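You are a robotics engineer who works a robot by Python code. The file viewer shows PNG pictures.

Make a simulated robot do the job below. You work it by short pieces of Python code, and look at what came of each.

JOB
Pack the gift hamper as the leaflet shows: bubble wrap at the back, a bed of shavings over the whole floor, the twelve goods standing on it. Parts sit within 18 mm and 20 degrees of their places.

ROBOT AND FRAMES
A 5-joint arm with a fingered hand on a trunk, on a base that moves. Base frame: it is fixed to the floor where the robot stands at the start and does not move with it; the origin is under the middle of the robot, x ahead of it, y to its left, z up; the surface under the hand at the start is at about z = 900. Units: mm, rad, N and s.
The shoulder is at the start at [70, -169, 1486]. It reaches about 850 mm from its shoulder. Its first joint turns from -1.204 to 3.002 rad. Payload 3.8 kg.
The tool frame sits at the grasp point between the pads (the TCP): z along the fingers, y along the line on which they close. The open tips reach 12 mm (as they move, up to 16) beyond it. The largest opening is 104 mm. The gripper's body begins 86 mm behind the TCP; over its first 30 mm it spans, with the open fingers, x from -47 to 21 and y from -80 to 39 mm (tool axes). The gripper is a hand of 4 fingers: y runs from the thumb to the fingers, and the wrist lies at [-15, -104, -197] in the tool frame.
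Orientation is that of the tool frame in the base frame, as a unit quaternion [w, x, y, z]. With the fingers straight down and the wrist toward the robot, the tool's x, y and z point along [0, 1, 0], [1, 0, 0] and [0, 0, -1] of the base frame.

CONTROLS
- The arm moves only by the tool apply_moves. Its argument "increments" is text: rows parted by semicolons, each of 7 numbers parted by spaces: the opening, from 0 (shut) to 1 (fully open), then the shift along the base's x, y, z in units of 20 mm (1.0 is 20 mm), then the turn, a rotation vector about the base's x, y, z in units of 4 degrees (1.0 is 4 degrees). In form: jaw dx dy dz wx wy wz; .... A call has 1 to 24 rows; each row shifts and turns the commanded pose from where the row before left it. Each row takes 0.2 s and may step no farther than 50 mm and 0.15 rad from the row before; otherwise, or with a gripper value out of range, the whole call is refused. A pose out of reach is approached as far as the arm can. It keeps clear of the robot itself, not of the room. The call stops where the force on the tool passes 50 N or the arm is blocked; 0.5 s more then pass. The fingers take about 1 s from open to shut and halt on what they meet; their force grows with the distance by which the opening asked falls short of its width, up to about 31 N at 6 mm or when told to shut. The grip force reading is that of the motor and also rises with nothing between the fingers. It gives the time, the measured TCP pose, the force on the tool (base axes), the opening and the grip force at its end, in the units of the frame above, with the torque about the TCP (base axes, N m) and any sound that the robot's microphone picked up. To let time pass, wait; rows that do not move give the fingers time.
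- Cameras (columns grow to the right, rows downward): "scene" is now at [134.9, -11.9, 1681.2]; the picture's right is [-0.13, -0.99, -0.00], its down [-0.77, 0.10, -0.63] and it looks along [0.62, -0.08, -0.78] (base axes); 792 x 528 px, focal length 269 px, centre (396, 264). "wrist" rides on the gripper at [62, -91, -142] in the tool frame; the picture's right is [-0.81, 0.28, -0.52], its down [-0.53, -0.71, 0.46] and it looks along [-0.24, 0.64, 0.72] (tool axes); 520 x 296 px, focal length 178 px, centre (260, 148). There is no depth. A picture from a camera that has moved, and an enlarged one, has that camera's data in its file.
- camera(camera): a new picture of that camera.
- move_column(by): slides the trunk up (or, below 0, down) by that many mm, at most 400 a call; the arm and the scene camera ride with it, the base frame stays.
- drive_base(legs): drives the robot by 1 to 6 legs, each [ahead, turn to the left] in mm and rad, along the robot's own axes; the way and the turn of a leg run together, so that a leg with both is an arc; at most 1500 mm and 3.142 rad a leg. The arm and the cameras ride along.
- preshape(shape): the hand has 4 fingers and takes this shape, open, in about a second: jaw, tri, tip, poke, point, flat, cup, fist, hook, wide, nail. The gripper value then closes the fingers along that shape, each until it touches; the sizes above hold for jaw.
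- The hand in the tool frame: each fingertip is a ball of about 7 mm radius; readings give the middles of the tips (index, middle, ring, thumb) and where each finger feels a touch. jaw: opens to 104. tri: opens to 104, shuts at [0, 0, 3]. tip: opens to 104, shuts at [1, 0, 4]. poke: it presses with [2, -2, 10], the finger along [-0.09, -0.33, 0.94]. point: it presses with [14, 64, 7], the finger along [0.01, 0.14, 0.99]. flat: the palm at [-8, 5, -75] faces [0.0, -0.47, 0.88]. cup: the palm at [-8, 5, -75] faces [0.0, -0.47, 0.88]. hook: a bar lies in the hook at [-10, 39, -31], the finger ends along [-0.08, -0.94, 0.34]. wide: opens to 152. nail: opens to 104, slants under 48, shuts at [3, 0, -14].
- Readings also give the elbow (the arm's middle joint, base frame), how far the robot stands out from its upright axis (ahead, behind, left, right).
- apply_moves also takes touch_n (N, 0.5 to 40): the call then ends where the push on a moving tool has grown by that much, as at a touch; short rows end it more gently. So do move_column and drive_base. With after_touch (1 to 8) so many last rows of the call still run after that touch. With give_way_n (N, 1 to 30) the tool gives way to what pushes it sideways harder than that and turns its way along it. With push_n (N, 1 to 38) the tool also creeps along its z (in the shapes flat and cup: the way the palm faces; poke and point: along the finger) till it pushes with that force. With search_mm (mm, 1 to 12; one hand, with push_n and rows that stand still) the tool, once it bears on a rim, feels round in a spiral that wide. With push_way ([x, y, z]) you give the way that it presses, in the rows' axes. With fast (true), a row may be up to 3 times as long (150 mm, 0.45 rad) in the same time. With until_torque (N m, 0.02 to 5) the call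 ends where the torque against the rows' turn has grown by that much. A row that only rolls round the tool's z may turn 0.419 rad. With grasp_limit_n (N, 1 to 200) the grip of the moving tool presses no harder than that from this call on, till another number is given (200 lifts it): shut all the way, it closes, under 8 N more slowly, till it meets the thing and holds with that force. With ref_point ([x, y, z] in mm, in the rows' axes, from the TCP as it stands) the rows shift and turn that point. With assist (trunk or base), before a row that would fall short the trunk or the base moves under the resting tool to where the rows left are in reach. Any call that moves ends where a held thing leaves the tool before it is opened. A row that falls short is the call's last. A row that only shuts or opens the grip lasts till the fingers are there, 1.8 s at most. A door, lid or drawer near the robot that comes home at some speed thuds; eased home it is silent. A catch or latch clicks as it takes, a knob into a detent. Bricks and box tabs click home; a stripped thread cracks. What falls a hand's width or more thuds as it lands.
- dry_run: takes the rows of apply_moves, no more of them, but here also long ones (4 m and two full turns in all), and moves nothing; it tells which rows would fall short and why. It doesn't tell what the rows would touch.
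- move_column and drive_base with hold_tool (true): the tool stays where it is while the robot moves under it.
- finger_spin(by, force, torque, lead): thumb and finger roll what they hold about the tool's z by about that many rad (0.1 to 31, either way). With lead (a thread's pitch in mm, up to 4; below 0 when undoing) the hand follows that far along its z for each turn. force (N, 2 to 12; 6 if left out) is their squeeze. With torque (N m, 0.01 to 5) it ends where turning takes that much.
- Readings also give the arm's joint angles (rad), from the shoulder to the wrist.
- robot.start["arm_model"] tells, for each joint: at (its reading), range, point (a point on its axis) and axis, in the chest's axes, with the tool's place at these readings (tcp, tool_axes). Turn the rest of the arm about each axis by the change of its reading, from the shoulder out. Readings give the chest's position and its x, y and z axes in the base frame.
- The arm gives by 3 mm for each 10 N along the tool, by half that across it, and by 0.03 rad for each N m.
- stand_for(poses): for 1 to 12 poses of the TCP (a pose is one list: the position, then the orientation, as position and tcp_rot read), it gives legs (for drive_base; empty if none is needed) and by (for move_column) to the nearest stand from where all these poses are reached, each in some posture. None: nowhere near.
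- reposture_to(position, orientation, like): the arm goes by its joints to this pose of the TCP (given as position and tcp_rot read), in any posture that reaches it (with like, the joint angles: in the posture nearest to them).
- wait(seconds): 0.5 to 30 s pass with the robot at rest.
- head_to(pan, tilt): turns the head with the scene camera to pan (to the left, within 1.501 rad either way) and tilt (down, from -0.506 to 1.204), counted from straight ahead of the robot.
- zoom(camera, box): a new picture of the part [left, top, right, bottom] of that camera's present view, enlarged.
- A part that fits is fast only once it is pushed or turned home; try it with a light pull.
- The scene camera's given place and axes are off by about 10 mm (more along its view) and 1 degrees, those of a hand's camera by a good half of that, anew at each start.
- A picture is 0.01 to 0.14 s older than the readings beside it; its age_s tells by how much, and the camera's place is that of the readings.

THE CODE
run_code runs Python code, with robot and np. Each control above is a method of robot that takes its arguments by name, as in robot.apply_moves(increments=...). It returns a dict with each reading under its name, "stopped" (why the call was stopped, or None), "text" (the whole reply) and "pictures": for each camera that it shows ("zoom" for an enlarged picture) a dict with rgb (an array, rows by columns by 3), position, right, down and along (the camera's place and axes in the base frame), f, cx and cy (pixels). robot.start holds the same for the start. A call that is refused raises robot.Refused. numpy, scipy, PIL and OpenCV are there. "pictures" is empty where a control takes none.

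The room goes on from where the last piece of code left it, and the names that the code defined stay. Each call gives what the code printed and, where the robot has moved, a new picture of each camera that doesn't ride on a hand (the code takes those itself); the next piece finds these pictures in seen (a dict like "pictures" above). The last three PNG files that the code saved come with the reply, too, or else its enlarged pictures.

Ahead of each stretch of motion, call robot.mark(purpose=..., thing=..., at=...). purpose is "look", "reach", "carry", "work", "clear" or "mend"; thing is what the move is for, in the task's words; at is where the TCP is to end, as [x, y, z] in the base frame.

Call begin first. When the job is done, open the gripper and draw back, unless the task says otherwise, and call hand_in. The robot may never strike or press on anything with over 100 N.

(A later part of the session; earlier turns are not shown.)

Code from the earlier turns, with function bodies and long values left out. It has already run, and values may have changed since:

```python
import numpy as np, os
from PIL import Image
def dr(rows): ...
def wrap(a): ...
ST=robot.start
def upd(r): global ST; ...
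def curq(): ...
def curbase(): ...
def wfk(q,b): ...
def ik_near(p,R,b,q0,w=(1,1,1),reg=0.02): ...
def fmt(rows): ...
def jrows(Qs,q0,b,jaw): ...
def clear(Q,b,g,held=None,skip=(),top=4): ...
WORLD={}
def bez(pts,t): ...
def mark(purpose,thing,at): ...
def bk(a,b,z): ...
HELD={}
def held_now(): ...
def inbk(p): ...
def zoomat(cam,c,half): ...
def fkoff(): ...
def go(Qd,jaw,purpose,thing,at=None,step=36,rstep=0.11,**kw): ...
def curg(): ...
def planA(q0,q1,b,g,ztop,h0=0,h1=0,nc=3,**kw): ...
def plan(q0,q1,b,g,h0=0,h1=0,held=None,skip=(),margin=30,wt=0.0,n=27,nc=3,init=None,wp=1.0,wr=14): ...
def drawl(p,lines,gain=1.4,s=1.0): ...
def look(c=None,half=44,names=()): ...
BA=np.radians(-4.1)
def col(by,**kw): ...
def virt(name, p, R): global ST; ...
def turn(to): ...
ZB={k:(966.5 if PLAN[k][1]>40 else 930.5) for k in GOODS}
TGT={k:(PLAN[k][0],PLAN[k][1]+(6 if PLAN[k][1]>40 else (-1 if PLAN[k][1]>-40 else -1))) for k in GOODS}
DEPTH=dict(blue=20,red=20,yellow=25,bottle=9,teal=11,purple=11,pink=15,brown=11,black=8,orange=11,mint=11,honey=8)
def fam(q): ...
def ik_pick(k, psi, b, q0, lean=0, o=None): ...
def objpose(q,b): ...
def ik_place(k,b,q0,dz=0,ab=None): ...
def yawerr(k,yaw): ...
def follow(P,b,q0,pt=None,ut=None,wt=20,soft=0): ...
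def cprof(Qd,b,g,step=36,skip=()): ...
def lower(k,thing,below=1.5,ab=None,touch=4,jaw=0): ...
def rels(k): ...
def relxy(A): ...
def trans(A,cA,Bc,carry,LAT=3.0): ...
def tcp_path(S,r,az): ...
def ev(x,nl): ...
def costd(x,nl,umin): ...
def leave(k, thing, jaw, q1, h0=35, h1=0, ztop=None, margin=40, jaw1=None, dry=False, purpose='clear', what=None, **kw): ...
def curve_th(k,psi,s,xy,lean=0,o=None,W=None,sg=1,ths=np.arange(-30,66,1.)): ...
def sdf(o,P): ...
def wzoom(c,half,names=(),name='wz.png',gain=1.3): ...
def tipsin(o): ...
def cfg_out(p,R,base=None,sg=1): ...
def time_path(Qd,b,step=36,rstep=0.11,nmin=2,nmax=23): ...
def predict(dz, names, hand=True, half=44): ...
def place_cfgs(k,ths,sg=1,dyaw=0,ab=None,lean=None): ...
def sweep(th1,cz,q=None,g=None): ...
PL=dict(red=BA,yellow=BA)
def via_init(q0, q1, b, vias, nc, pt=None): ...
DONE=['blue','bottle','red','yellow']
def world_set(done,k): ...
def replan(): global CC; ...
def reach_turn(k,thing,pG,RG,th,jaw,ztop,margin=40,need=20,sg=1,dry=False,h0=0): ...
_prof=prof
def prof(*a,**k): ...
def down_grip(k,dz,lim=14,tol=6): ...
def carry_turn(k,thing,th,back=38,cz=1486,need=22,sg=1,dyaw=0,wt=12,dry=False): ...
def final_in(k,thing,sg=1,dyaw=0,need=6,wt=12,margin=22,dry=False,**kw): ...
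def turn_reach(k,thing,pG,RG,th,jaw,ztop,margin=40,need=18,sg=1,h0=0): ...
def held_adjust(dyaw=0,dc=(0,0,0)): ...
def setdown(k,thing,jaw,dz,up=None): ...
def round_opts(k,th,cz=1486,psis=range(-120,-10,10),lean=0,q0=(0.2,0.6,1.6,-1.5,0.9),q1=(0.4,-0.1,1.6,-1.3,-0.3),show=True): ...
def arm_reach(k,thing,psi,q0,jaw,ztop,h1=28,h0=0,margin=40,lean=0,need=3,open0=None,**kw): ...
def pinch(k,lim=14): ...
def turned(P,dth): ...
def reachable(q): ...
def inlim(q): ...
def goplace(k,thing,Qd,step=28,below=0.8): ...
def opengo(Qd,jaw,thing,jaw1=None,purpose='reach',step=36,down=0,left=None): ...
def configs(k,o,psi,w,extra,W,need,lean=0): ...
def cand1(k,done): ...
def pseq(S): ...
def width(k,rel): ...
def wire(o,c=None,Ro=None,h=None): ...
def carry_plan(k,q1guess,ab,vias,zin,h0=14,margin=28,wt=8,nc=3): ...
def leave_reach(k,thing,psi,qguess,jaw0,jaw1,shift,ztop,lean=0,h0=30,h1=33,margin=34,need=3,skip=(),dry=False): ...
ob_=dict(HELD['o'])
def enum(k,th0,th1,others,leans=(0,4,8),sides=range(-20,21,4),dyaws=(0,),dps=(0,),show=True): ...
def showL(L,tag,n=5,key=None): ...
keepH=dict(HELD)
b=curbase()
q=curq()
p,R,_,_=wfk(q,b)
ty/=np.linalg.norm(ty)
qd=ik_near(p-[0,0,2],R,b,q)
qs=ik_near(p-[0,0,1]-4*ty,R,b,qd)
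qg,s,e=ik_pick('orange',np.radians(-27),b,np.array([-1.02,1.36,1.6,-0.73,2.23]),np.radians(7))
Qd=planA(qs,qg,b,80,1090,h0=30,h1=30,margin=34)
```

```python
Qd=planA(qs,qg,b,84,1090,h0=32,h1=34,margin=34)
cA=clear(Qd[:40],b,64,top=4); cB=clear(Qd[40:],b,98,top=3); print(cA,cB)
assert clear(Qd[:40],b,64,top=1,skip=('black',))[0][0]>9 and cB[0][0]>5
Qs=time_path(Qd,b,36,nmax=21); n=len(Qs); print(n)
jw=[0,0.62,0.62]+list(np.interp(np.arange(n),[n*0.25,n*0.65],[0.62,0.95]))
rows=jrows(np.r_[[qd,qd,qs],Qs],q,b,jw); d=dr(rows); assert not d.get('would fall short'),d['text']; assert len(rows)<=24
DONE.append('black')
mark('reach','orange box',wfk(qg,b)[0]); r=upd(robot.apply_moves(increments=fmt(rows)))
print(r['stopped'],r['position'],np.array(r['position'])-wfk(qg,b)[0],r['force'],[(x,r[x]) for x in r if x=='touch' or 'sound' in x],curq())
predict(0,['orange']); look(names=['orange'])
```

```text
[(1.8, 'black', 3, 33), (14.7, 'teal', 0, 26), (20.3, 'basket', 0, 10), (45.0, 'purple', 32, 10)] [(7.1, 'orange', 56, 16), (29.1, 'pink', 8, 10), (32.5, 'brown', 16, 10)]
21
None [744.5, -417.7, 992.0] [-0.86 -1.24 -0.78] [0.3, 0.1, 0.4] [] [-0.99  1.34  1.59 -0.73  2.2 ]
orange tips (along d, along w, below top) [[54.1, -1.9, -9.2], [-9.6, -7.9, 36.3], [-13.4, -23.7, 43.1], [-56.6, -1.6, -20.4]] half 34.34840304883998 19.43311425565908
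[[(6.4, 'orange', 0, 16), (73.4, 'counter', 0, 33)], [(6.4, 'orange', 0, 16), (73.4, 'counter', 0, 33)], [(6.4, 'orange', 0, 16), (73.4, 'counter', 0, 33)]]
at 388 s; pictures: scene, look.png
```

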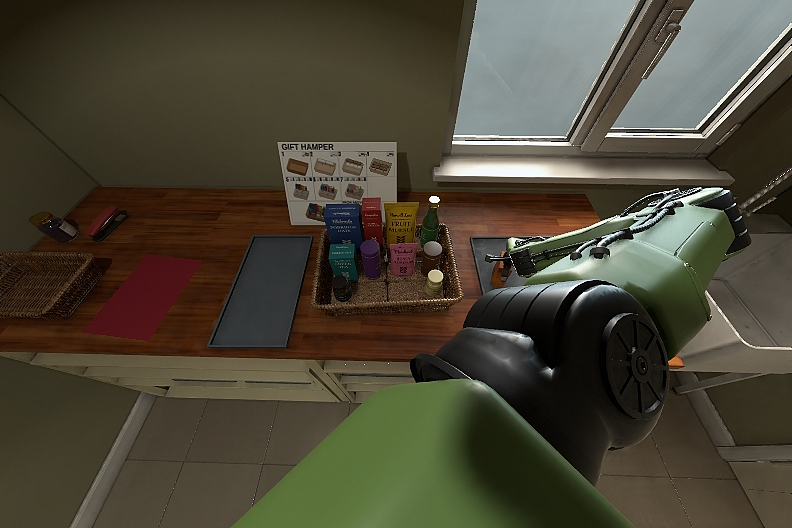

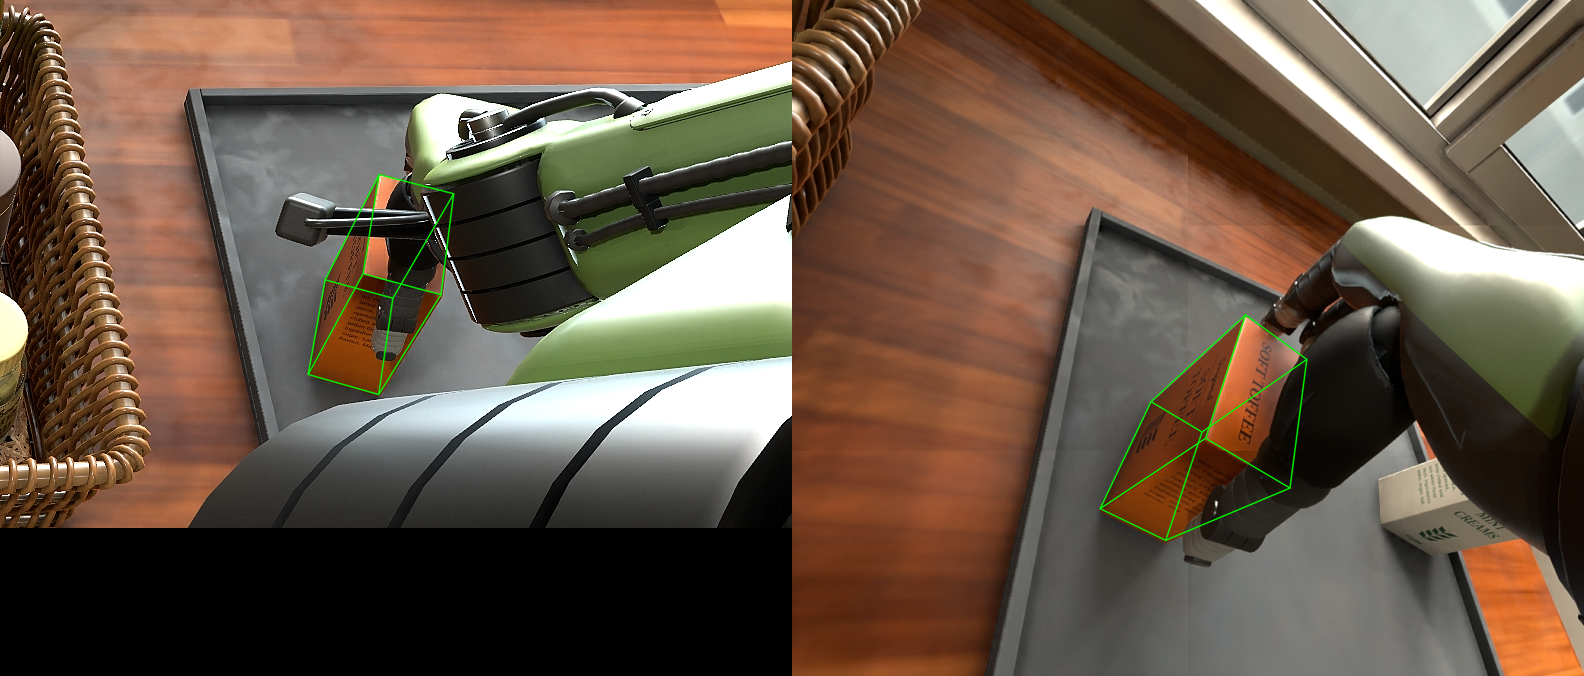

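```python
pinch('orange',14)
z=zoomat('scene',bk(-139.7,-80,975),40); Image.fromarray(drawl(z,wire(WORLD['black']),1.2)).save('zb.png')
```

```text
{'stopped': None, 'time_s': 389.7, 'position': [744.5, -417.3, 992.1], 'tcp_rot': [0.066, 0.851, 0.52, 0.009], 'force': [1.1, 0.8, 0.2], 'finger_gap': 72.8, 'finger_force': 13.8, 'joint angles': [-1.002, 1.346, 0.0, 1.593, 0.0, -0.73, 2.208], 'robot x, y, heading': [186.6, -30.3, 0.605], 'chest position': [189.8, -31.8, 1483.4]}
   mean force : [-0.04, 0.31, 0.1]
   touch : [[2.2, 39.5, -11.2], None, None, [-0.4, -33.0, 3.6]]
   joints allow a turn about the tool's z of : [0.0, 0.0]
[[0.4, 43.4, 4.8], [-8.4, -3.7, -58.4], [-25.9, -6.3, -64.7], [0.0, -38.0, 3.0]]
[[2.2, 39.5, -11.2], None, None, [-0.4, -33.0, 3.6]] [1.1, 0.8, 0.2]
held orange bottom centre in tool [ 6.14 -7.47 87.16]
held at [377.84 -22.52] 904.4742833608943 yaw -22.85783054861787 tilt 1.7075472925031877e-06
at 390 s; pictures: scene, look.png, zb.png
```

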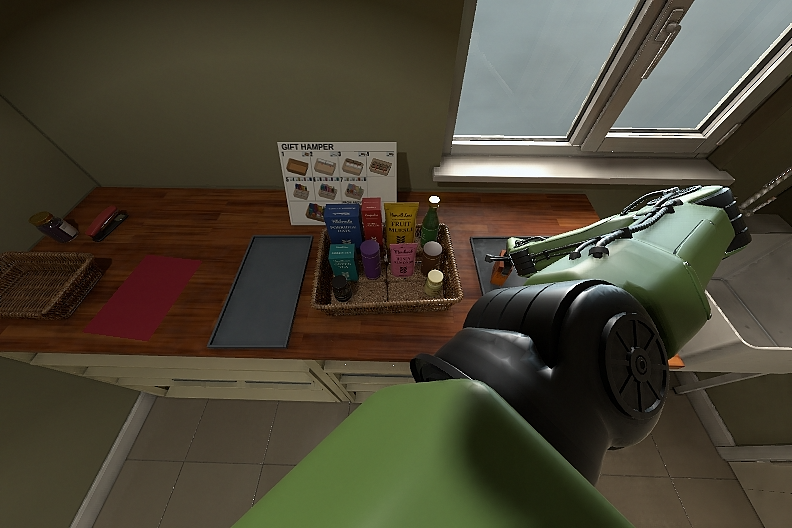

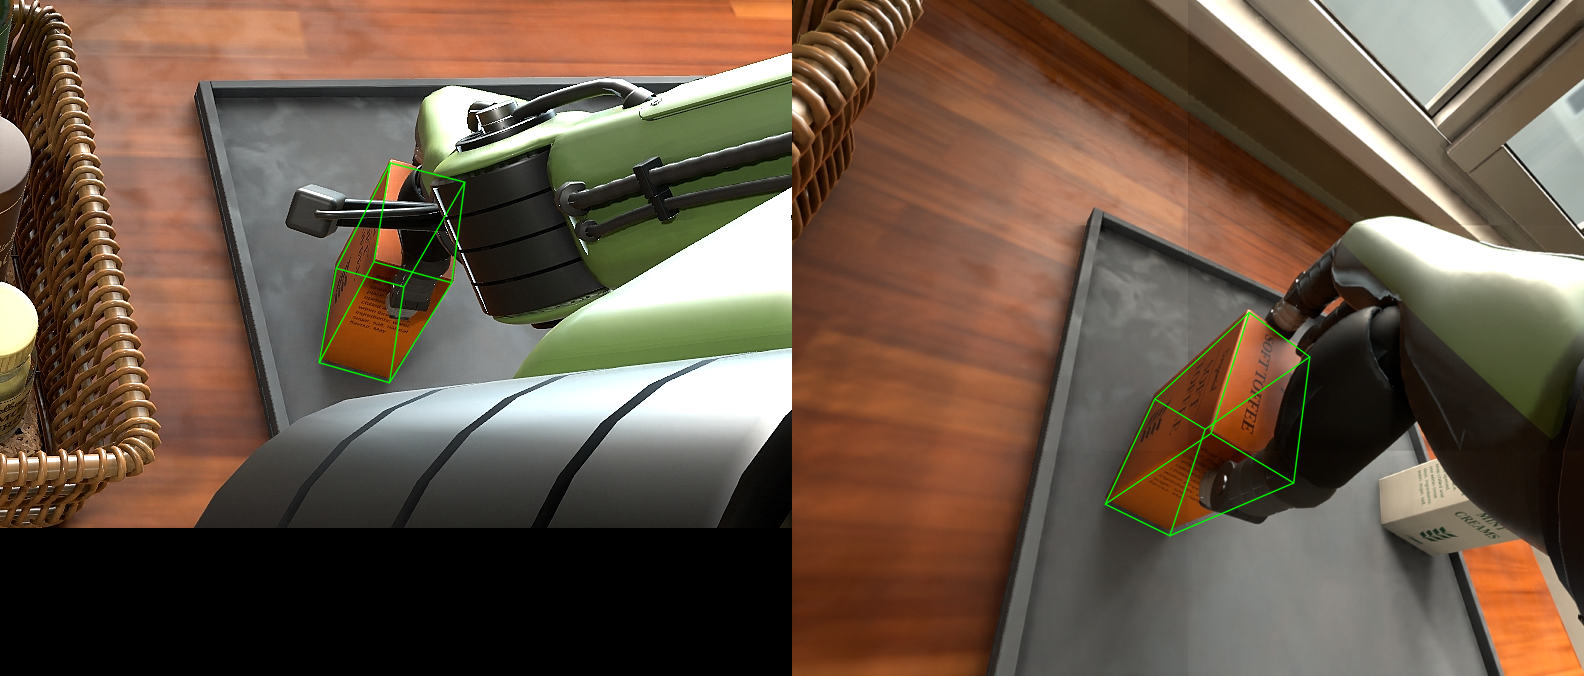

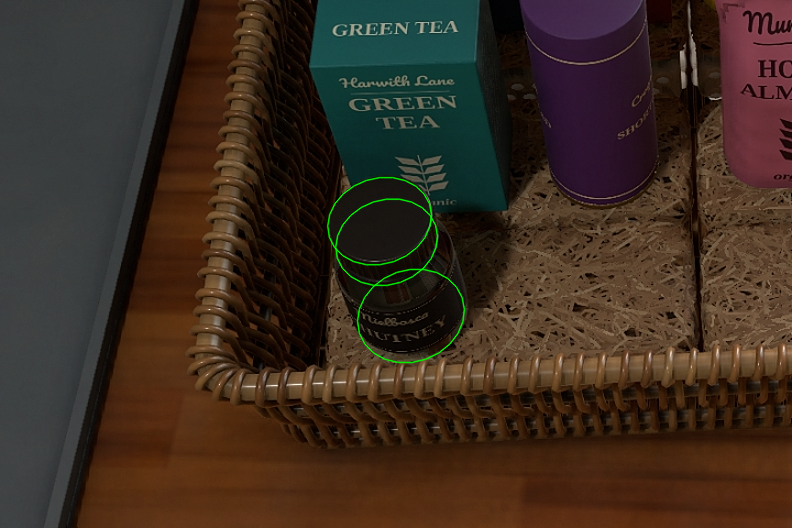

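```python
k='orange'; PL['orange']=BA+np.pi/2; b=curbase()
for t_,cz1,q1 in place_cfgs(k,[35,38,40,41,42,43,44,46]):
    b1=np.r_[b[:2],cz1,np.radians(t_)]
    print(t_,cz1,q1.round(2),'hover',objpose(q1,b)[0].round(0),inbk(objpose(q1,b)[0]).round(0),[x[:2] for x in clear(q1,b,curg(),HELD['S'],top=2)],[x[:2] for x in clear(q1,b1,curg()+10,None,top=2)])
print(WORLD.keys())
```

```text
Traceback (most recent call last):
  File "code230", line 4, in <module>
    print(t_,cz1,q1.round(2),'hover',objpose(q1,b)[0].round(0),inbk(objpose(q1,b)[0]).round(0),[x[:2] for x in clear(q1,b,curg(),HELD['S'],top=2)],[x[:2] for x in clear(q1,b1,curg()+10,None,top=2)])
                                                                                                                                                                               ~~~~~~^~~
TypeError: can only concatenate tuple (not "int") to tuple
at 390 s; pictures: none, as the robot has not moved
```

```python
print(curg())
for t_,cz1,q1 in place_cfgs(k,[35,38,40,41,42,43,44,46]):
    b1=np.r_[b[:2],cz1,np.radians(t_)]
    print(t_,cz1,q1.round(2),'hover',objpose(q1,b)[0].round(0),inbk(objpose(q1,b)[0]).round(0),[x[:2] for x in clear(q1,b,curg(),HELD['S'],top=2)],[x[:2] for x in clear(q1,b1,84,None,top=2)])
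print(WORLD.keys())
```

```text
(43.4, 38.0)
35 1273 [-0.62  2.12  2.04  0.18  1.48] hover [ 721.   13. 1141.] [-50. -80.] [(77.5, 'purple'), (94.3, 'teal')] [(11.6, 'black'), (17.3, 'purple')]
38 1319 [-0.71  2.    2.01  0.13  1.38] hover [ 723.  -15. 1095.] [-22. -76.] [(37.3, 'purple'), (62.6, 'pink')] [(11.6, 'black'), (17.3, 'purple')]
40 1344 [-0.75  1.93  1.99  0.11  1.32] hover [ 723.  -33. 1071.] [ -4. -75.] [(26.2, 'purple'), (57.7, 'pink')] [(11.7, 'black'), (17.3, 'purple')]
41 1355 [-0.77  1.89  1.98  0.1   1.29] hover [ 723.  -42. 1059.] [  6. -74.] [(28.2, 'purple'), (52.8, 'pink')] [(11.7, 'black'), (17.3, 'purple')]
42 1366 [-0.79  1.85  1.96  0.1   1.26] hover [ 723.  -52. 1049.] [ 15. -74.] [(31.8, 'purple'), (49.5, 'pink')] [(11.8, 'black'), (17.3, 'purple')]
43 1376 [-0.8   1.82  1.95  0.09  1.24] hover [ 722.  -61. 1039.] [ 24. -74.] [(36.7, 'purple'), (45.6, 'pink')] [(11.7, 'black'), (17.3, 'purple')]
44 1386 [-0.82  1.79  1.94  0.09  1.22] hover [ 722.  -70. 1029.] [ 33. -73.] [(40.4, 'pink'), (42.8, 'purple')] [(11.8, 'black'), (17.3, 'purple')]
46 1404 [-0.84  1.72  1.91  0.09  1.17] hover [ 720.  -89. 1011.] [ 52. -74.] [(27.8, 'honey'), (35.7, 'pink')] [(11.8, 'black'), (17.3, 'purple')]
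dict_keys(['counter', 'wall', 'sill', 'leaflet', 'basket', 'mint', 'bw1', 'bw2', 'A1', 'A2', 'C1', 'B1', 'C2', 'B2', 'blue', 'bottle', 'red', 'yellow', 'teal', 'pink', 'purple', 'brown', 'honey', 'black'])
at 390 s; pictures: none, as the robot has not moved
```

```python
(t_,cz1,q1)=place_cfgs(k,[42])[0]; b1=np.r_[b[:2],cz1,np.radians(42)]; pT=wfk(q1,b1)[0]
c0=objpose(curq(),b)[0]; cm=objpose(q1,b)[0]
Qa=plan(curq(),q1,b,curg(),h0=14,held=HELD['S'],margin=32,wt=8,nc=3,n=31,wr=9)
cprof(Qa,b,curg()); print(plan.cost, sweep(42,b[2],q1))
```

```text
[ 748. -417.  911.] yaw 67 tilt 0.5 [-1.09  1.44  1.61 -0.74  2.33] [(4.3, 'counter', 61), (111.3, 'basket', 56)]
[ 752. -419.  924.] yaw 65 tilt 4.6 [-1.11  1.47  1.69 -0.9   2.37] [(11.4, 'counter', 59), (113.2, 'basket', 56)]
[ 754. -404.  942.] yaw 63 tilt 8.6 [-1.06  1.45  1.8  -1.09  2.34] [(23.1, 'counter', 59), (105.2, 'basket', 71)]
[ 754. -380.  967.] yaw 62 tilt 12.0 [-1.    1.44  1.93 -1.28  2.3 ] [(40.2, 'counter', 59), (79.7, 'basket', 65)]
[ 752. -351.  994.] yaw 62 tilt 14.4 [-0.96  1.44  2.05 -1.45  2.27] [(59.3, 'basket', 65), (63.3, 'counter', 59)]
[ 748. -320. 1020.] yaw 63 tilt 15.7 [-0.91  1.46  2.17 -1.57  2.23] [(30.9, 'basket', 59), (86.2, 'honey', 65)]
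[ 745. -286. 1045.] yaw 67 tilt 16.0 [-0.88  1.48  2.28 -1.65  2.19] [(26.5, 'basket', 59), (57.3, 'honey', 59)]
[ 741. -248. 1064.] yaw 73 tilt 15.2 [-0.85  1.52  2.38 -1.67  2.14] [(36.8, 'brown', 63), (40.0, 'basket', 59)]
[ 738. -214. 1074.] yaw 80 tilt 13.6 [-0.83  1.56  2.43 -1.62  2.09] [(28.5, 'brown', 61), (40.9, 'honey', 59)]
[ 735. -184. 1076.] yaw 87 tilt 11.8 [-0.82  1.6   2.45 -1.55  2.04] [(29.1, 'brown', 63), (41.9, 'pink', 61)]
[ 731. -158. 1075.] yaw -87 tilt 9.8 [-0.81  1.63  2.46 -1.45  1.99] [(27.7, 'pink', 61), (30.9, 'brown', 61)]
[ 727. -135. 1072.] yaw -80 tilt 7.8 [-0.81  1.66  2.45 -1.34  1.95] [(27.9, 'pink', 61), (29.3, 'brown', 60)]
[ 722. -114. 1068.] yaw -73 tilt 5.8 [-0.8   1.68  2.44 -1.22  1.9 ] [(30.7, 'pink', 60), (32.7, 'brown', 60)]
[ 717.  -96. 1063.] yaw -66 tilt 3.9 [-0.8   1.71  2.41 -1.1   1.85] [(34.8, 'pink', 60), (46.9, 'brown', 60)]
[ 711.  -80. 1057.] yaw -59 tilt 2.2 [-0.8   1.73  2.38 -0.96  1.79] [(39.1, 'pink', 60), (52.8, 'honey', 58)]
[ 706.  -67. 1053.] yaw -52 tilt 1.0 [-0.8   1.74  2.34 -0.82  1.74] [(43.7, 'pink', 60), (53.0, 'basket', 59)]
[ 702.  -57. 1049.] yaw -45 tilt 1.3 [-0.8   1.76  2.3  -0.68  1.67] [(48.3, 'pink', 60), (49.2, 'basket', 59)]
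[ 700.  -50. 1046.] yaw -38 tilt 1.9 [-0.79  1.77  2.25 -0.54  1.6 ] [(46.5, 'basket', 59), (48.8, 'purple', 60)]
[ 701.  -47. 1044.] yaw -31 tilt 1.9 [-0.79  1.78  2.19 -0.4   1.52] [(44.9, 'basket', 59), (45.8, 'purple', 60)]
[ 707.  -47. 1043.] yaw -24 tilt 0.6 [-0.79  1.79  2.14 -0.28  1.43] [(40.8, 'purple', 60), (44.9, 'basket', 59)]
[ 717.  -50. 1044.] yaw -17 tilt 1.5 [-0.78  1.81  2.09 -0.17  1.34] [(33.8, 'purple', 60), (46.9, 'basket', 59)]
[ 722.  -51. 1047.] yaw -10 tilt 0.8 [-0.79  1.84  2.    0.01  1.28] [(31.2, 'purple', 60), (50.0, 'pink', 62)]
[ 723.  -52. 1049.] yaw -7 tilt 0.0 [-0.79  1.85  1.96  0.1   1.26] [(31.3, 'purple', 60), (49.5, 'pink', 62)]
48.8502826431012 (25.9, 'purple', 0, 60, 37)
at 390 s; pictures: none, as the robot has not moved
```

```python
def tiltparts(Q):
    out=[]
    for q in Q:
        p,R,_,_=wfk(q,b); u=R.T@[0,0,1.]; u0=HELD['Ro'][:,2]; rv=np.cross(u0,u); out.append(np.degrees(rv[:2]))
    return np.abs(out).max(0).round(1)
print('base',tiltparts(Qa))
res_={}
for wt in (14,24):
    for name,init in (('lin',None),('near',via_init(curq(),q1,b,[c0+[-40,20,120],np.array([640,-300,1060]),np.array([660,-130,1060])],3)),('far',via_init(curq(),q1,b,[c0+[20,20,120],np.array([780,-330,1080]),np.array([720,-150,1090])],3))):
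        Q=plan(curq(),q1,b,curg(),h0=10,held=HELD['S'],margin=30,wt=wt,nc=3,n=31,wr=9,init=init); P=wfk(Q,b)[0]
        res_[wt,name]=Q; print(wt,name,'cost %.0f'%plan.cost,'len %.0f'%np.linalg.norm(np.diff(P,axis=0),axis=1).sum(),tiltparts(Q),clear(Q[15:],b,curg(),HELD['S'],top=2),len(time_path(Q,b)),Q.min(0).round(2),Q.max(0).round(2))
```

```text
base [15.5  3.7]
14 lin cost 641 len 739 [9.9 3.2] [(-18.3, 'brown', 29, 62), (-12.3, 'basket', 25, 62)] 23 [-1.12  1.35  1.49 -0.92  1.2 ] [-0.75  2.32  2.5   0.1   2.44]
14 near cost 90 len 574 [6.3 3.9] [(21.1, 'honey', 43, 63), (23.2, 'basket', 36, 59)] 30 [-1.12  1.18  1.59 -1.84  1.26] [-0.78  1.9   2.49  0.1   2.38]
14 far cost 413 len 742 [16.9  9.6] [(-18.0, 'bottle', 50, 60), (18.4, 'counter', 0, 59)] 47 [-1.12  0.97  1.21 -1.98  0.84] [-0.26  2.    2.09  1.27  2.38]
24 lin cost 126 len 579 [8.9 2. ] [(18.7, 'basket', 29, 59), (19.5, 'counter', 0, 59)] 23 [-1.12  1.35  1.59 -1.78  1.26] [-0.75  1.93  2.48  0.1   2.45]
24 near cost 1435 len 665 [14.3 18. ] [(-22.8, 'brown', 44, 60), (-16.6, 'honey', 50, 59)] 57 [-1.13  1.    1.46 -2.    0.51] [-0.54  2.21  2.33  1.27  2.38]
24 far cost 639 len 746 [17.3  7.2] [(-16.9, 'bottle', 51, 60), (15.0, 'counter', 0, 59)] 50 [-1.12  0.92  1.2  -1.96  0.77] [-0.15  2.08  1.99  1.32  2.38]
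at 390 s; pictures: none, as the robot has not moved
```

```python
cprof(res_[24,'lin'],b,curg()); print()
def init_from(Q,nc,i0=8):
    Qm=Q[i0:]; t=np.linspace(0,1,len(Qm)); N=nc+4; Bm=bez(list(np.eye(N)),t); A=Bm[:,1:-1]; rhs=Qm-Bm[:,:1]*Qm[0]-Bm[:,-1:]*Qm[-1]; L=np.linspace(Qm[0],Qm[-1],N)[1:-1]
    return np.linalg.solve(A.T@A+1e-4*np.eye(N-2),A.T@rhs+1e-4*L)
Qb=res_[24,'lin']
for it in range(2):
    Qb=plan(curq(),q1,b,curg(),h0=8,held=HELD['S'],margin=34,wt=16,nc=4,n=35,wr=9,init=init_from(Qb,4)); print(plan.cost,tiltparts(Qb))
cprof(Qb,b,curg())
```

```text
[ 748. -417.  911.] yaw 67 tilt 0.5 [-1.1   1.44  1.62 -0.74  2.34] [(4.4, 'counter', 61), (111.4, 'basket', 56)]
[ 741. -405.  922.] yaw 65 tilt 3.3 [-1.12  1.47  1.73 -0.92  2.38] [(11.2, 'counter', 59), (109.7, 'basket', 71)]
[ 713. -370.  925.] yaw 63 tilt 2.4 [-1.12  1.45  1.88 -1.06  2.4 ] [(18.4, 'counter', 59), (79.8, 'basket', 71)]
[ 679. -344.  933.] yaw 60 tilt 2.0 [-1.12  1.41  2.03 -1.23  2.42] [(23.2, 'counter', 59), (58.2, 'basket', 65)]
[ 645. -329.  951.] yaw 56 tilt 3.2 [-1.12  1.37  2.18 -1.43  2.44] [(33.8, 'counter', 58), (40.5, 'basket', 65)]
[ 623. -323.  980.] yaw 53 tilt 6.0 [-1.11  1.35  2.32 -1.64  2.45] [(37.6, 'basket', 65), (53.8, 'counter', 59)]
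[ 629. -303. 1015.] yaw 56 tilt 8.9 [-1.09  1.4   2.44 -1.78  2.42] [(20.8, 'basket', 59), (82.3, 'counter', 59)]
[ 652. -271. 1030.] yaw 63 tilt 8.9 [-1.06  1.49  2.47 -1.75  2.38] [(17.3, 'basket', 59), (65.6, 'honey', 63)]
[ 671. -239. 1037.] yaw 71 tilt 7.9 [-1.03  1.56  2.48 -1.68  2.33] [(26.5, 'basket', 59), (33.9, 'honey', 63)]
[ 685. -208. 1041.] yaw 79 tilt 6.8 [-1.    1.63  2.47 -1.59  2.28] [(21.8, 'honey', 63), (33.3, 'basket', 59)]
[ 695. -179. 1045.] yaw 86 tilt 5.6 [-0.97  1.69  2.46 -1.48  2.23] [(23.2, 'honey', 63), (29.4, 'brown', 61)]
[ 702. -151. 1048.] yaw -86 tilt 4.3 [-0.94  1.74  2.45 -1.38  2.18] [(24.7, 'brown', 60), (26.7, 'honey', 63)]
[ 706. -125. 1051.] yaw -79 tilt 3.1 [-0.92  1.79  2.43 -1.26  2.13] [(25.7, 'brown', 60), (30.0, 'honey', 62)]
[ 708. -102. 1054.] yaw -71 tilt 2.0 [-0.89  1.83  2.42 -1.15  2.07] [(36.3, 'honey', 62), (39.4, 'brown', 60)]
[ 707.  -81. 1058.] yaw -64 tilt 1.0 [-0.87  1.87  2.4  -1.03  2.01] [(44.6, 'pink', 60), (49.0, 'honey', 58)]
[ 705.  -63. 1061.] yaw -56 tilt 0.4 [-0.84  1.9   2.37 -0.91  1.94] [(47.4, 'pink', 60), (54.5, 'purple', 61)]
[ 703.  -48. 1065.] yaw -48 tilt 0.9 [-0.82  1.92  2.35 -0.78  1.86] [(47.6, 'purple', 60), (51.9, 'pink', 60)]
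[ 700.  -36. 1068.] yaw -41 tilt 1.3 [-0.79  1.93  2.32 -0.65  1.78] [(42.1, 'purple', 60), (58.4, 'pink', 60)]
[ 700.  -28. 1070.] yaw -33 tilt 1.2 [-0.77  1.93  2.28 -0.52  1.68] [(40.2, 'purple', 60), (67.8, 'pink', 60)]
[ 703.  -24. 1069.] yaw -25 tilt 0.5 [-0.75  1.9   2.22 -0.37  1.55] [(38.1, 'purple', 60), (70.0, 'basket', 59)]
[ 712.  -32. 1060.] yaw -18 tilt 0.9 [-0.75  1.84  2.13 -0.2   1.4 ] [(31.9, 'purple', 60), (63.2, 'basket', 59)]
[ 722.  -47. 1049.] yaw -10 tilt 0.7 [-0.78  1.83  2.01  0.01  1.29] [(30.0, 'purple', 60), (51.4, 'pink', 62)]
[ 723.  -52. 1049.] yaw -7 tilt 0.0 [-0.79  1.85  1.96  0.1   1.26] [(30.4, 'purple', 60), (49.5, 'pink', 62)]

95.96776041338873 [11.2  2.9]
94.61030949494851 [11.2  2.7]
[ 748. -417.  910.] yaw 67 tilt 0.4 [-1.08  1.43  1.61 -0.74  2.32] [(4.0, 'counter', 61), (111.0, 'basket', 56)]
[ 745. -395.  917.] yaw 67 tilt 0.4 [-1.12  1.48  1.7  -0.83  2.39] [(9.9, 'counter', 61), (104.6, 'basket', 71)]
[ 731. -365.  923.] yaw 65 tilt 1.7 [-1.05  1.42  1.83 -0.99  2.33] [(15.7, 'counter', 59), (76.2, 'basket', 71)]
[ 710. -344.  930.] yaw 62 tilt 2.7 [-0.99  1.33  1.94 -1.15  2.26] [(21.2, 'counter', 58), (58.1, 'basket', 65)]
[ 686. -332.  938.] yaw 58 tilt 3.4 [-0.95  1.25  2.05 -1.32  2.22] [(27.7, 'counter', 58), (43.8, 'basket', 65)]
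[ 659. -326.  949.] yaw 53 tilt 4.4 [-0.92  1.19  2.14 -1.49  2.21] [(35.4, 'basket', 65), (36.0, 'counter', 59)]
[ 636. -327.  967.] yaw 49 tilt 6.4 [-0.92  1.16  2.24 -1.66  2.22] [(34.0, 'basket', 65), (47.9, 'counter', 59)]
[ 629. -326.  998.] yaw 48 tilt 9.7 [-0.94  1.2   2.35 -1.81  2.27] [(37.5, 'basket', 65), (67.9, 'counter', 59)]
[ 647. -308. 1024.] yaw 53 tilt 11.4 [-0.96  1.31  2.42 -1.84  2.3 ] [(27.5, 'basket', 59), (93.8, 'honey', 59)]
[ 663. -284. 1036.] yaw 59 tilt 11.3 [-0.97  1.4   2.45 -1.81  2.3 ] [(25.9, 'basket', 59), (69.7, 'honey', 59)]
[ 676. -260. 1043.] yaw 65 tilt 10.5 [-0.96  1.47  2.46 -1.76  2.28] [(31.4, 'basket', 59), (49.7, 'honey', 59)]
[ 684. -235. 1046.] yaw 72 tilt 9.3 [-0.96  1.52  2.47 -1.69  2.25] [(33.7, 'honey', 63), (37.9, 'basket', 59)]
[ 690. -212. 1048.] yaw 78 tilt 8.0 [-0.95  1.57  2.48 -1.62  2.21] [(28.8, 'honey', 63), (35.6, 'brown', 61)]
[ 694. -190. 1049.] yaw 84 tilt 6.7 [-0.94  1.62  2.48 -1.54  2.17] [(28.8, 'brown', 61), (29.3, 'honey', 63)]
[ 696. -169. 1049.] yaw 90 tilt 5.3 [-0.92  1.65  2.47 -1.45  2.12] [(29.0, 'brown', 61), (30.0, 'honey', 63)]
[ 697. -149. 1049.] yaw -84 tilt 4.0 [-0.91  1.68  2.46 -1.37  2.07] [(29.2, 'brown', 60), (30.6, 'honey', 63)]
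[ 697. -130. 1049.] yaw -78 tilt 2.7 [-0.89  1.71  2.45 -1.27  2.02] [(30.8, 'honey', 62), (31.8, 'brown', 60)]
[ 696. -113. 1049.] yaw -72 tilt 1.7 [-0.87  1.73  2.44 -1.18  1.96] [(32.0, 'honey', 62), (41.8, 'brown', 60)]
[ 695.  -98. 1049.] yaw -66 tilt 0.8 [-0.86  1.74  2.42 -1.08  1.89] [(39.4, 'honey', 62), (48.1, 'basket', 59)]
[ 694.  -84. 1050.] yaw -59 tilt 0.1 [-0.84  1.75  2.4  -0.98  1.83] [(48.8, 'basket', 59), (49.1, 'honey', 58)]
[ 693.  -71. 1050.] yaw -53 tilt 0.4 [-0.82  1.76  2.37 -0.87  1.76] [(49.6, 'basket', 59), (56.6, 'honey', 58)]
[ 693.  -59. 1051.] yaw -47 tilt 0.7 [-0.8   1.76  2.34 -0.76  1.69] [(50.5, 'basket', 59), (59.6, 'pink', 60)]
[ 694.  -49. 1052.] yaw -41 tilt 0.8 [-0.79  1.77  2.31 -0.65  1.62] [(51.3, 'basket', 59), (53.8, 'purple', 60)]
[ 696.  -42. 1052.] yaw -34 tilt 0.9 [-0.78  1.77  2.27 -0.53  1.54] [(48.1, 'purple', 60), (52.0, 'basket', 59)]
[ 700.  -37. 1052.] yaw -28 tilt 0.9 [-0.77  1.78  2.22 -0.4   1.47] [(43.6, 'purple', 60), (52.2, 'basket', 59)]
[ 705.  -38. 1051.] yaw -22 tilt 0.3 [-0.77  1.81  2.16 -0.27  1.41] [(39.4, 'purple', 60), (51.9, 'basket', 59)]
[ 713.  -45. 1048.] yaw -16 tilt 1.1 [-0.79  1.85  2.08 -0.13  1.37] [(35.5, 'purple', 60), (52.3, 'basket', 59)]
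[ 720.  -50. 1048.] yaw -10 tilt 0.9 [-0.79  1.87  2.    0.02  1.3 ] [(32.6, 'purple', 60), (51.8, 'pink', 62)]
[ 723.  -52. 1049.] yaw -7 tilt 0.0 [-0.79  1.85  1.96  0.1   1.26] [(31.8, 'purple', 60), (49.5, 'pink', 62)]
at 390 s; pictures: none, as the robot has not moved
```

```python
r=go(Qa,0,'carry','orange box',at=pT)
assert not r['stopped'] and r.get('touch') and r['touch'][0] and r['touch'][3]
sw=sweep(42,curbase()[2]); print('sweep',sw); assert sw[0]>15
turn(np.radians(42.2))
look(held_now()[0]+[0,0,40]); print(ST.get('touch'),ST['force'],curq(),fkoff())
```

```text
go 23 rows; stopped None pos [ 723.5  -55.2 1136.3] err [-0.13  0.03 -0.03] rot err [0.   0.18 0.15] F [-0.5, -0.1, -2.2] gap 73.6 13.7 cz 1483.5 [('touch', [[1.7, 40.2, -10.7], None, None, [1.2, -32.3, 4.1]])]
sweep (26.3, 'purple', 0, 60, 37)
turn None [189.2 -29.2] 42.19120971895833 [722.8, 11.7, 1136.1]
held at [-51.29 -79.98] 1048.4640337480334 yaw 90.26672003879543 tilt 0.2550271883865889
[[1.7, 38.8, -10.4], None, None, [0.4, -32.2, 4.0]] [0.4, -0.1, -1.5] [-0.79  1.85  1.96  0.1   1.26] [ 1.08 -1.57  0.28]
at 397 s; pictures: scene, look.png
```

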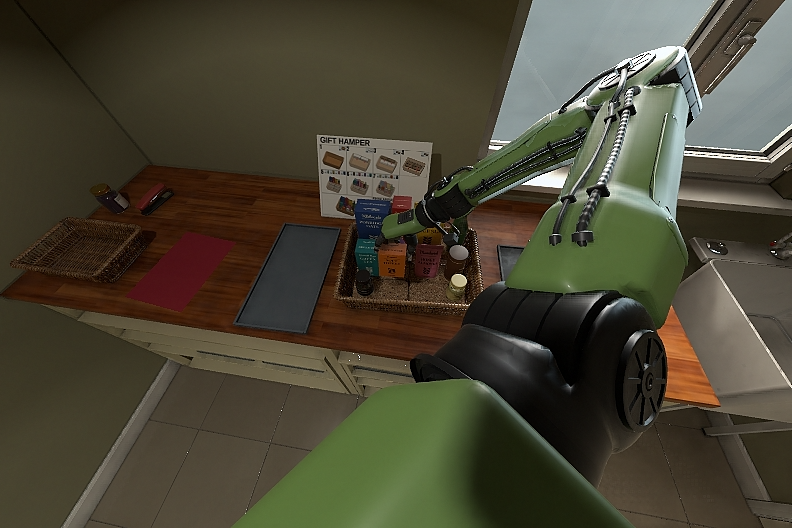

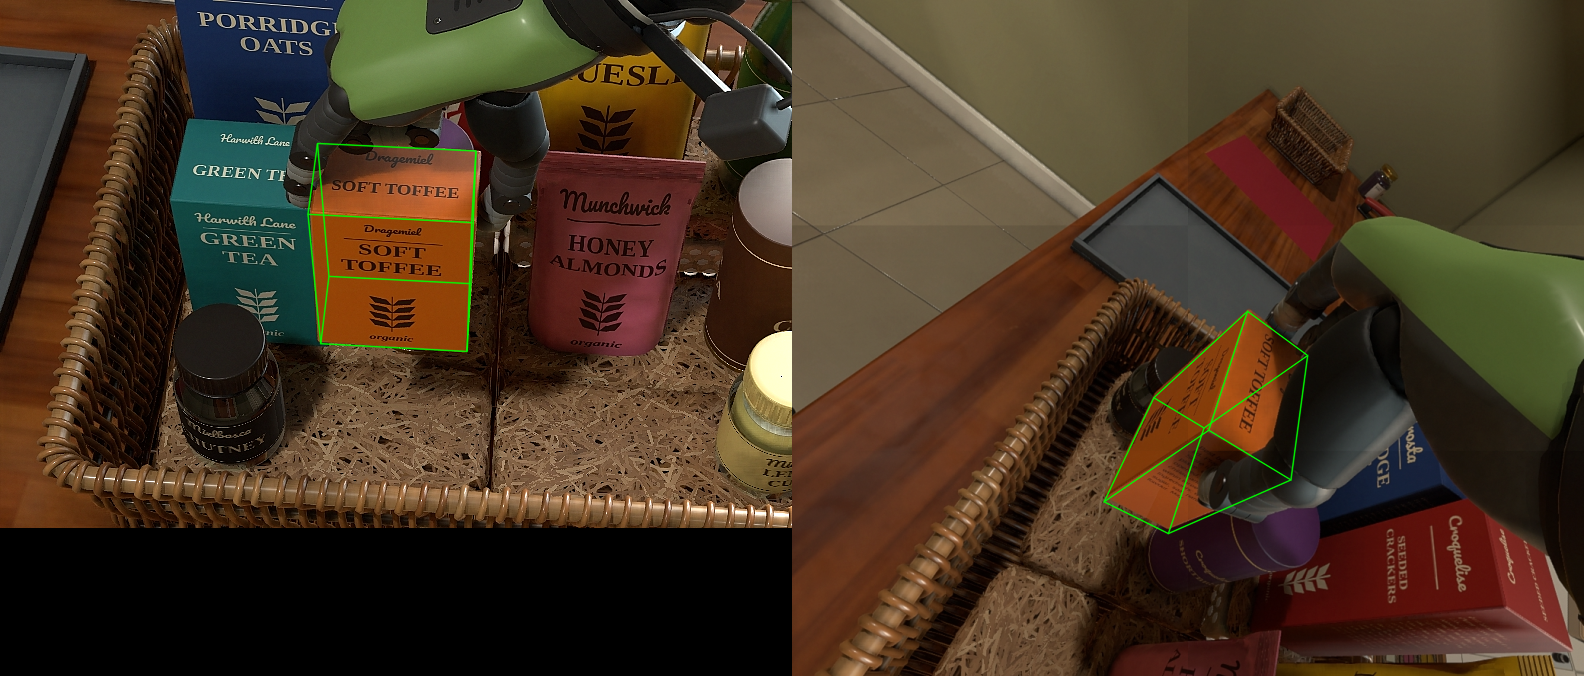

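```python
dz=ZB[k]-held_now()[0][2]; print(dz); predict(dz+8,[])
b=curbase(); off=fkoff(); cc_=clear(curq(),np.r_[b[:3]+off+[0,0,dz],b[3]],curg(),None,top=5); print(cc_)
assert cc_[0][0]>9
mark('carry','orange box',np.array(ST['position'])+[0,0,dz-0.5])
r=col(dz+1.0); print(held_now(),inbk(held_now()[0])); look(held_now()[0]+[0,0,60])
```

```text
-117.16403374803349
[[(29.7, 'black', 0, 61), (32.6, 'purple', 0, 68)], [(19.1, 'purple', 0, 29), (29.2, 'B2', 0, 60)], [(7.4, 'B2', 0, 60), (17.1, 'purple', 0, 29)]]
[(15.3, 'black', 0, 10), (17.1, 'purple', 0, 29), (26.4, 'teal', 0, 26), (48.3, 'basket', 0, 33), (56.9, 'pink', 0, 50)]
col -116.2 stopped None pos [721.6, 12.0, 1019.7] F [-0.2, -0.8, -2.0] gap 73.7 14.2 cz 1367.1 [('touch', [[1.6, 39.6, -11.0], None, None, [-0.1, -32.1, 3.9]])]
(array([720.22,  15.32, 932.08]), np.float64(1.5040053002541824), np.float64(0.09928542602573061)) [-51.86 -81.21]
held at [-51.86 -81.21] 932.0763755779 yaw 90.27315606987082 tilt 0.09928542602573061
at 398 s; pictures: scene, look.png
```

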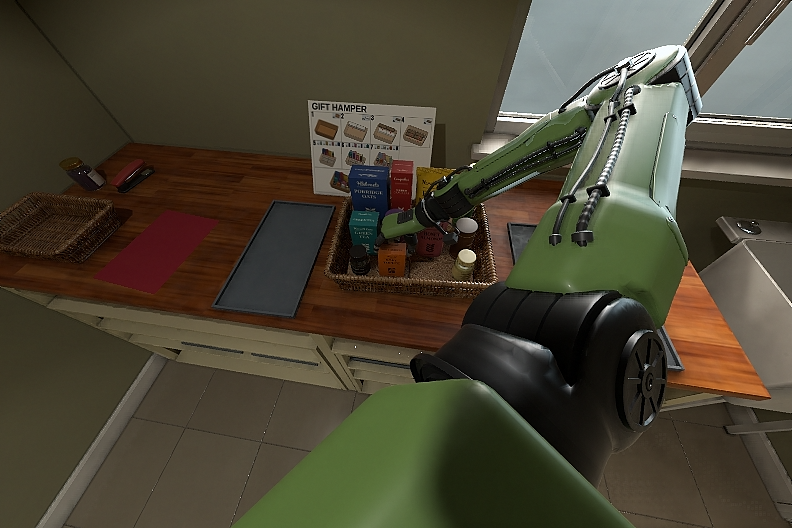

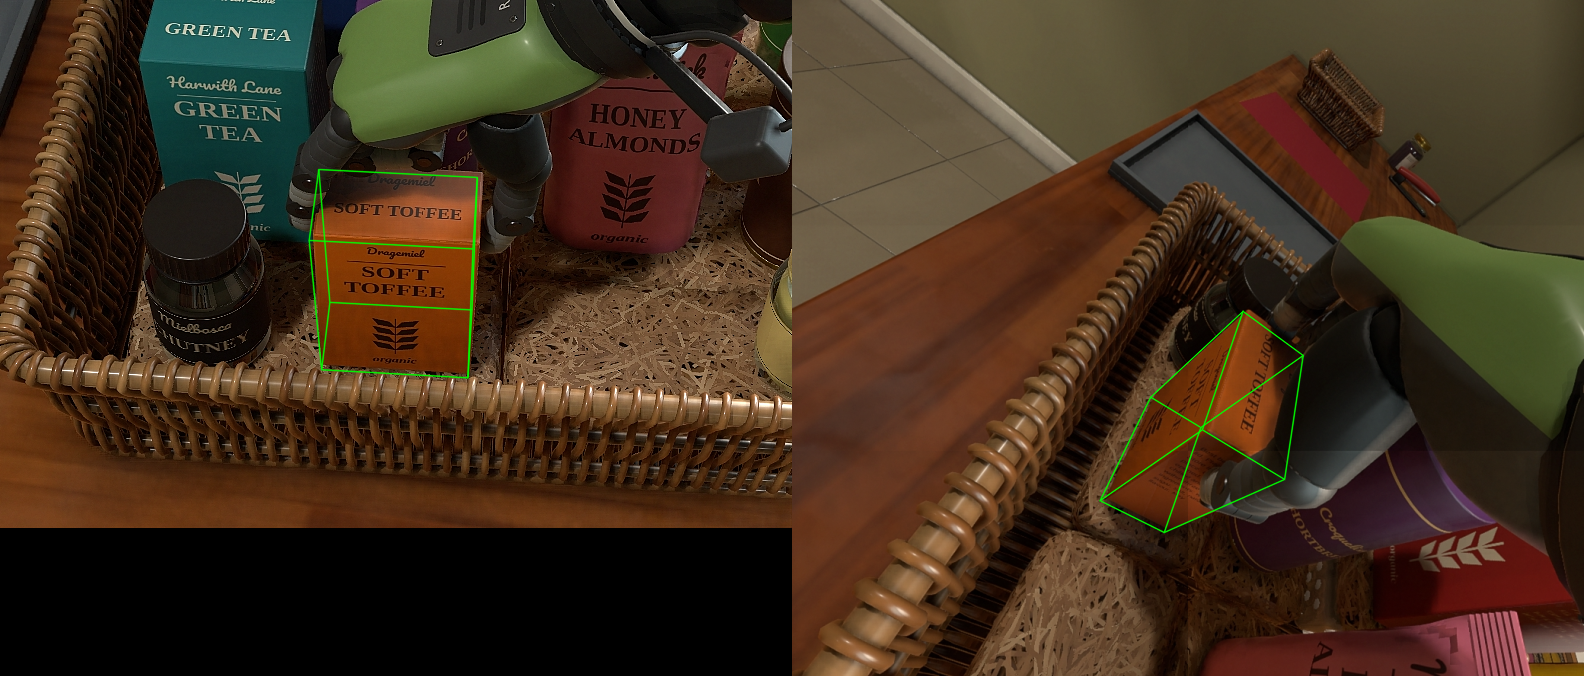

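```python
keepH=dict(HELD); keepW=dict(WORLD)
c,yaw,t=held_now(); oo=dict(HELD['o']); oo.update(x=c[0],y=c[1],yaw=yaw,z0=931,z1=931+HELD['h']); WORLD['orange']=oo
b=curbase()
for cz in (1486,1480,1474,1468,1462,1455):
  for ln in (3,4,5,6):
    bb=np.r_[b[:2],cz,b[3]]
    q,s,e=ik_pick('mint',WORLD['mint']['yaw'],bb,np.array([-0.77,1.02,0.33,0.45,1.95]),np.radians(ln))
    if e>0.05: print(cz,ln,'no',round(e,2)); continue
    virt('mint',*wfk(q,bb)[:2]); qq=ik_place('mint',bb,np.array([-0.47,0.78,2.12,-1.27,1.32])); c_,y_,t_=objpose(qq,bb)
    print(cz,ln,'s %.1f'%s,q.round(2),'->',qq.round(2),'yaw err %.1f tilt %.1f'%(np.degrees(wrap(y_-BA)),t_),[x[:2] for x in clear(qq,bb,50,None,skip=('mint',),top=3)])
WORLD.clear(); WORLD.update(keepW); HELD.clear(); HELD.update(keepH)
```

```text
1486 3 no 0.15
1486 4 s -3.3 [-0.8   1.02  0.43  0.32  1.93] -> [-0.47  0.76  2.07 -1.16  1.12] yaw err 10.1 tilt 0.0 [(17.0, 'basket'), (26.5, 'pink'), (42.1, 'honey')]
1486 5 s -1.0 [-0.73  1.    0.32  0.41  1.89] -> [-0.51  0.8   2.07 -1.08  1.18] yaw err 11.2 tilt 0.0 [(16.9, 'basket'), (27.4, 'pink'), (40.5, 'honey')]
1486 6 s 0.2 [-0.67  0.99  0.25  0.46  1.86] -> [-0.55  0.84  2.06 -0.99  1.2 ] yaw err 14.6 tilt 0.0 [(17.2, 'basket'), (28.9, 'pink'), (40.0, 'honey')]
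1480 3 s -3.4 [-0.86  1.04  0.47  0.31  1.98] -> [-0.43  0.74  2.09 -1.27  1.16] yaw err 4.7 tilt 0.0 [(16.9, 'basket'), (24.6, 'pink'), (41.8, 'honey')]
1480 4 s -0.5 [-0.77  1.02  0.36  0.41  1.94] -> [-0.47  0.77  2.09 -1.2   1.23] yaw err 4.8 tilt 0.0 [(16.6, 'basket'), (25.4, 'pink'), (39.8, 'honey')]
1480 5 s 0.9 [-0.71  1.    0.28  0.47  1.9 ] -> [-0.51  0.81  2.09 -1.12  1.26] yaw err 7.6 tilt 0.0 [(16.6, 'basket'), (26.6, 'pink'), (38.9, 'honey')]
1480 6 s 1.7 [-0.66  0.99  0.21  0.51  1.87] -> [-0.56  0.86  2.08 -1.01  1.27] yaw err 11.9 tilt 0.0 [(16.8, 'basket'), (28.1, 'pink'), (38.6, 'honey')]
1474 3 s -0.2 [-0.82  1.04  0.39  0.41  1.98] -> [-0.43  0.74  2.11 -1.32  1.28] yaw err -1.6 tilt 0.0 [(16.7, 'basket'), (24.0, 'pink'), (38.7, 'honey')]
1474 4 s 1.4 [-0.76  1.02  0.31  0.47  1.95] -> [-0.47  0.78  2.11 -1.24  1.31] yaw err 0.7 tilt 0.0 [(16.5, 'basket'), (25.0, 'pink'), (38.1, 'honey')]
1474 5 s 2.5 [-0.7   1.    0.24  0.52  1.91] -> [-0.52  0.82  2.11 -1.15  1.33] yaw err 4.4 tilt 0.0 [(16.4, 'basket'), (26.1, 'pink'), (37.5, 'honey')]
1474 6 s 3.1 [-0.65  0.99  0.18  0.56  1.88] -> [-0.57  0.88  2.1  -1.04  1.34] yaw err 9.4 tilt 0.0 [(16.6, 'basket'), (27.5, 'pink'), (37.3, 'honey')]
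1468 3 s 1.9 [-0.8   1.03  0.33  0.48  1.99] -> [-0.42  0.75  2.12 -1.36  1.36] yaw err -6.0 tilt 0.0 [(16.9, 'basket'), (24.1, 'pink'), (36.2, 'honey')]
1468 4 s 3.1 [-0.74  1.02  0.27  0.53  1.96] -> [-0.47  0.79  2.13 -1.27  1.38] yaw err -2.7 tilt 0.0 [(16.5, 'basket'), (25.0, 'pink'), (36.2, 'honey')]
1468 5 s 3.9 [-0.69  1.01  0.21  0.57  1.93] -> [-0.52  0.84  2.13 -1.18  1.39] yaw err 1.5 tilt 0.0 [(16.3, 'basket'), (25.9, 'pink'), (36.3, 'honey')]
1468 6 s 4.4 [-0.65  1.    0.15  0.6   1.9 ] -> [-0.57  0.9   2.12 -1.06  1.4 ] yaw err 7.1 tilt 0.0 [(16.4, 'basket'), (27.2, 'pink'), (36.2, 'honey')]
1462 3 s 3.6 [-0.78  1.03  0.29  0.54  1.99] -> [-0.42  0.76  2.14 -1.39  1.43] yaw err -9.6 tilt 0.0 [(17.1, 'basket'), (24.5, 'pink'), (33.8, 'honey')]
1462 4 s 4.5 [-0.73  1.02  0.23  0.58  1.97] -> [-0.47  0.8   2.15 -1.31  1.44] yaw err -5.9 tilt 0.0 [(16.7, 'basket'), (25.1, 'pink'), (34.6, 'honey')]
1462 5 s 5.1 [-0.69  1.01  0.17  0.61  1.94] -> [-0.52  0.85  2.15 -1.21  1.45] yaw err -1.2 tilt 0.0 [(16.3, 'basket'), (25.9, 'pink'), (35.1, 'honey')]
1462 6 s 5.5 [-0.65  1.    0.12  0.64  1.91] -> [-0.58  0.92  2.14 -1.09  1.46] yaw err 4.9 tilt 0.0 [(16.3, 'basket'), (26.9, 'pink'), (35.3, 'honey')]
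1455 3 s 5.3 [-0.77  1.03  0.24  0.6   2.01] -> [-0.42  0.76  2.16 -1.43  1.5 ] yaw err -13.3 tilt 0.0 [(17.5, 'basket'), (25.2, 'pink'), (31.5, 'honey')]
1455 4 s 6.0 [-0.72  1.02  0.19  0.63  1.98] -> [-0.47  0.81  2.17 -1.35  1.51] yaw err -9.2 tilt 0.0 [(16.9, 'basket'), (25.5, 'pink'), (32.5, 'honey')]
1455 5 s 6.5 [-0.68  1.01  0.14  0.66  1.95] -> [-0.52  0.86  2.17 -1.25  1.51] yaw err -4.3 tilt 0.0 [(16.4, 'basket'), (26.0, 'pink'), (33.6, 'honey')]
1455 6 s 6.8 [-0.64  1.01  0.09  0.69  1.92] -> [-0.58  0.94  2.16 -1.12  1.52] yaw err 2.3 tilt 0.0 [(16.2, 'basket'), (26.7, 'pink'), (34.2, 'honey')]
at 398 s; pictures: none, as the robot has not moved
```

```python
setdown('orange','orange box',0.84,-2.3,up=1476.5-curbase()[2])
z=zoomat('scene',bk(-50,-80,985),44); Image.fromarray(drawl(z,wire(WORLD['orange']),1.2)).save('zb.png')
z=zoomat('scene',np.array([WORLD['mint']['x'],WORLD['mint']['y'],960]),40); Image.fromarray(drawl(z,wire(WORLD['mint']),1.2)).save('za.png')
```

```text
set orange [-51.86 -81.21] 932.0763755779 90.27315606987081 tilt 0.09928542602573061
open [722.1, 10.6, 1017.7] [[-0.5, 50.6, 3.9], [-8.6, -4.6, -47.4], [-24.6, -6.6, -56.3], [-0.3, -51.9, 2.7]] None [-0.3, 0.5, 0.2] []
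[(1.4, 'orange', 0, 7), (8.9, 'black', 0, 10), (19.0, 'purple', 0, 29)]
col 109.4 stopped None pos [721.1, 9.9, 1127.3] F [0.6, -0.4, -0.6] gap 88.0 0.1 cz 1477.5 []
at 402 s; pictures: scene, zb.png, za.png
```

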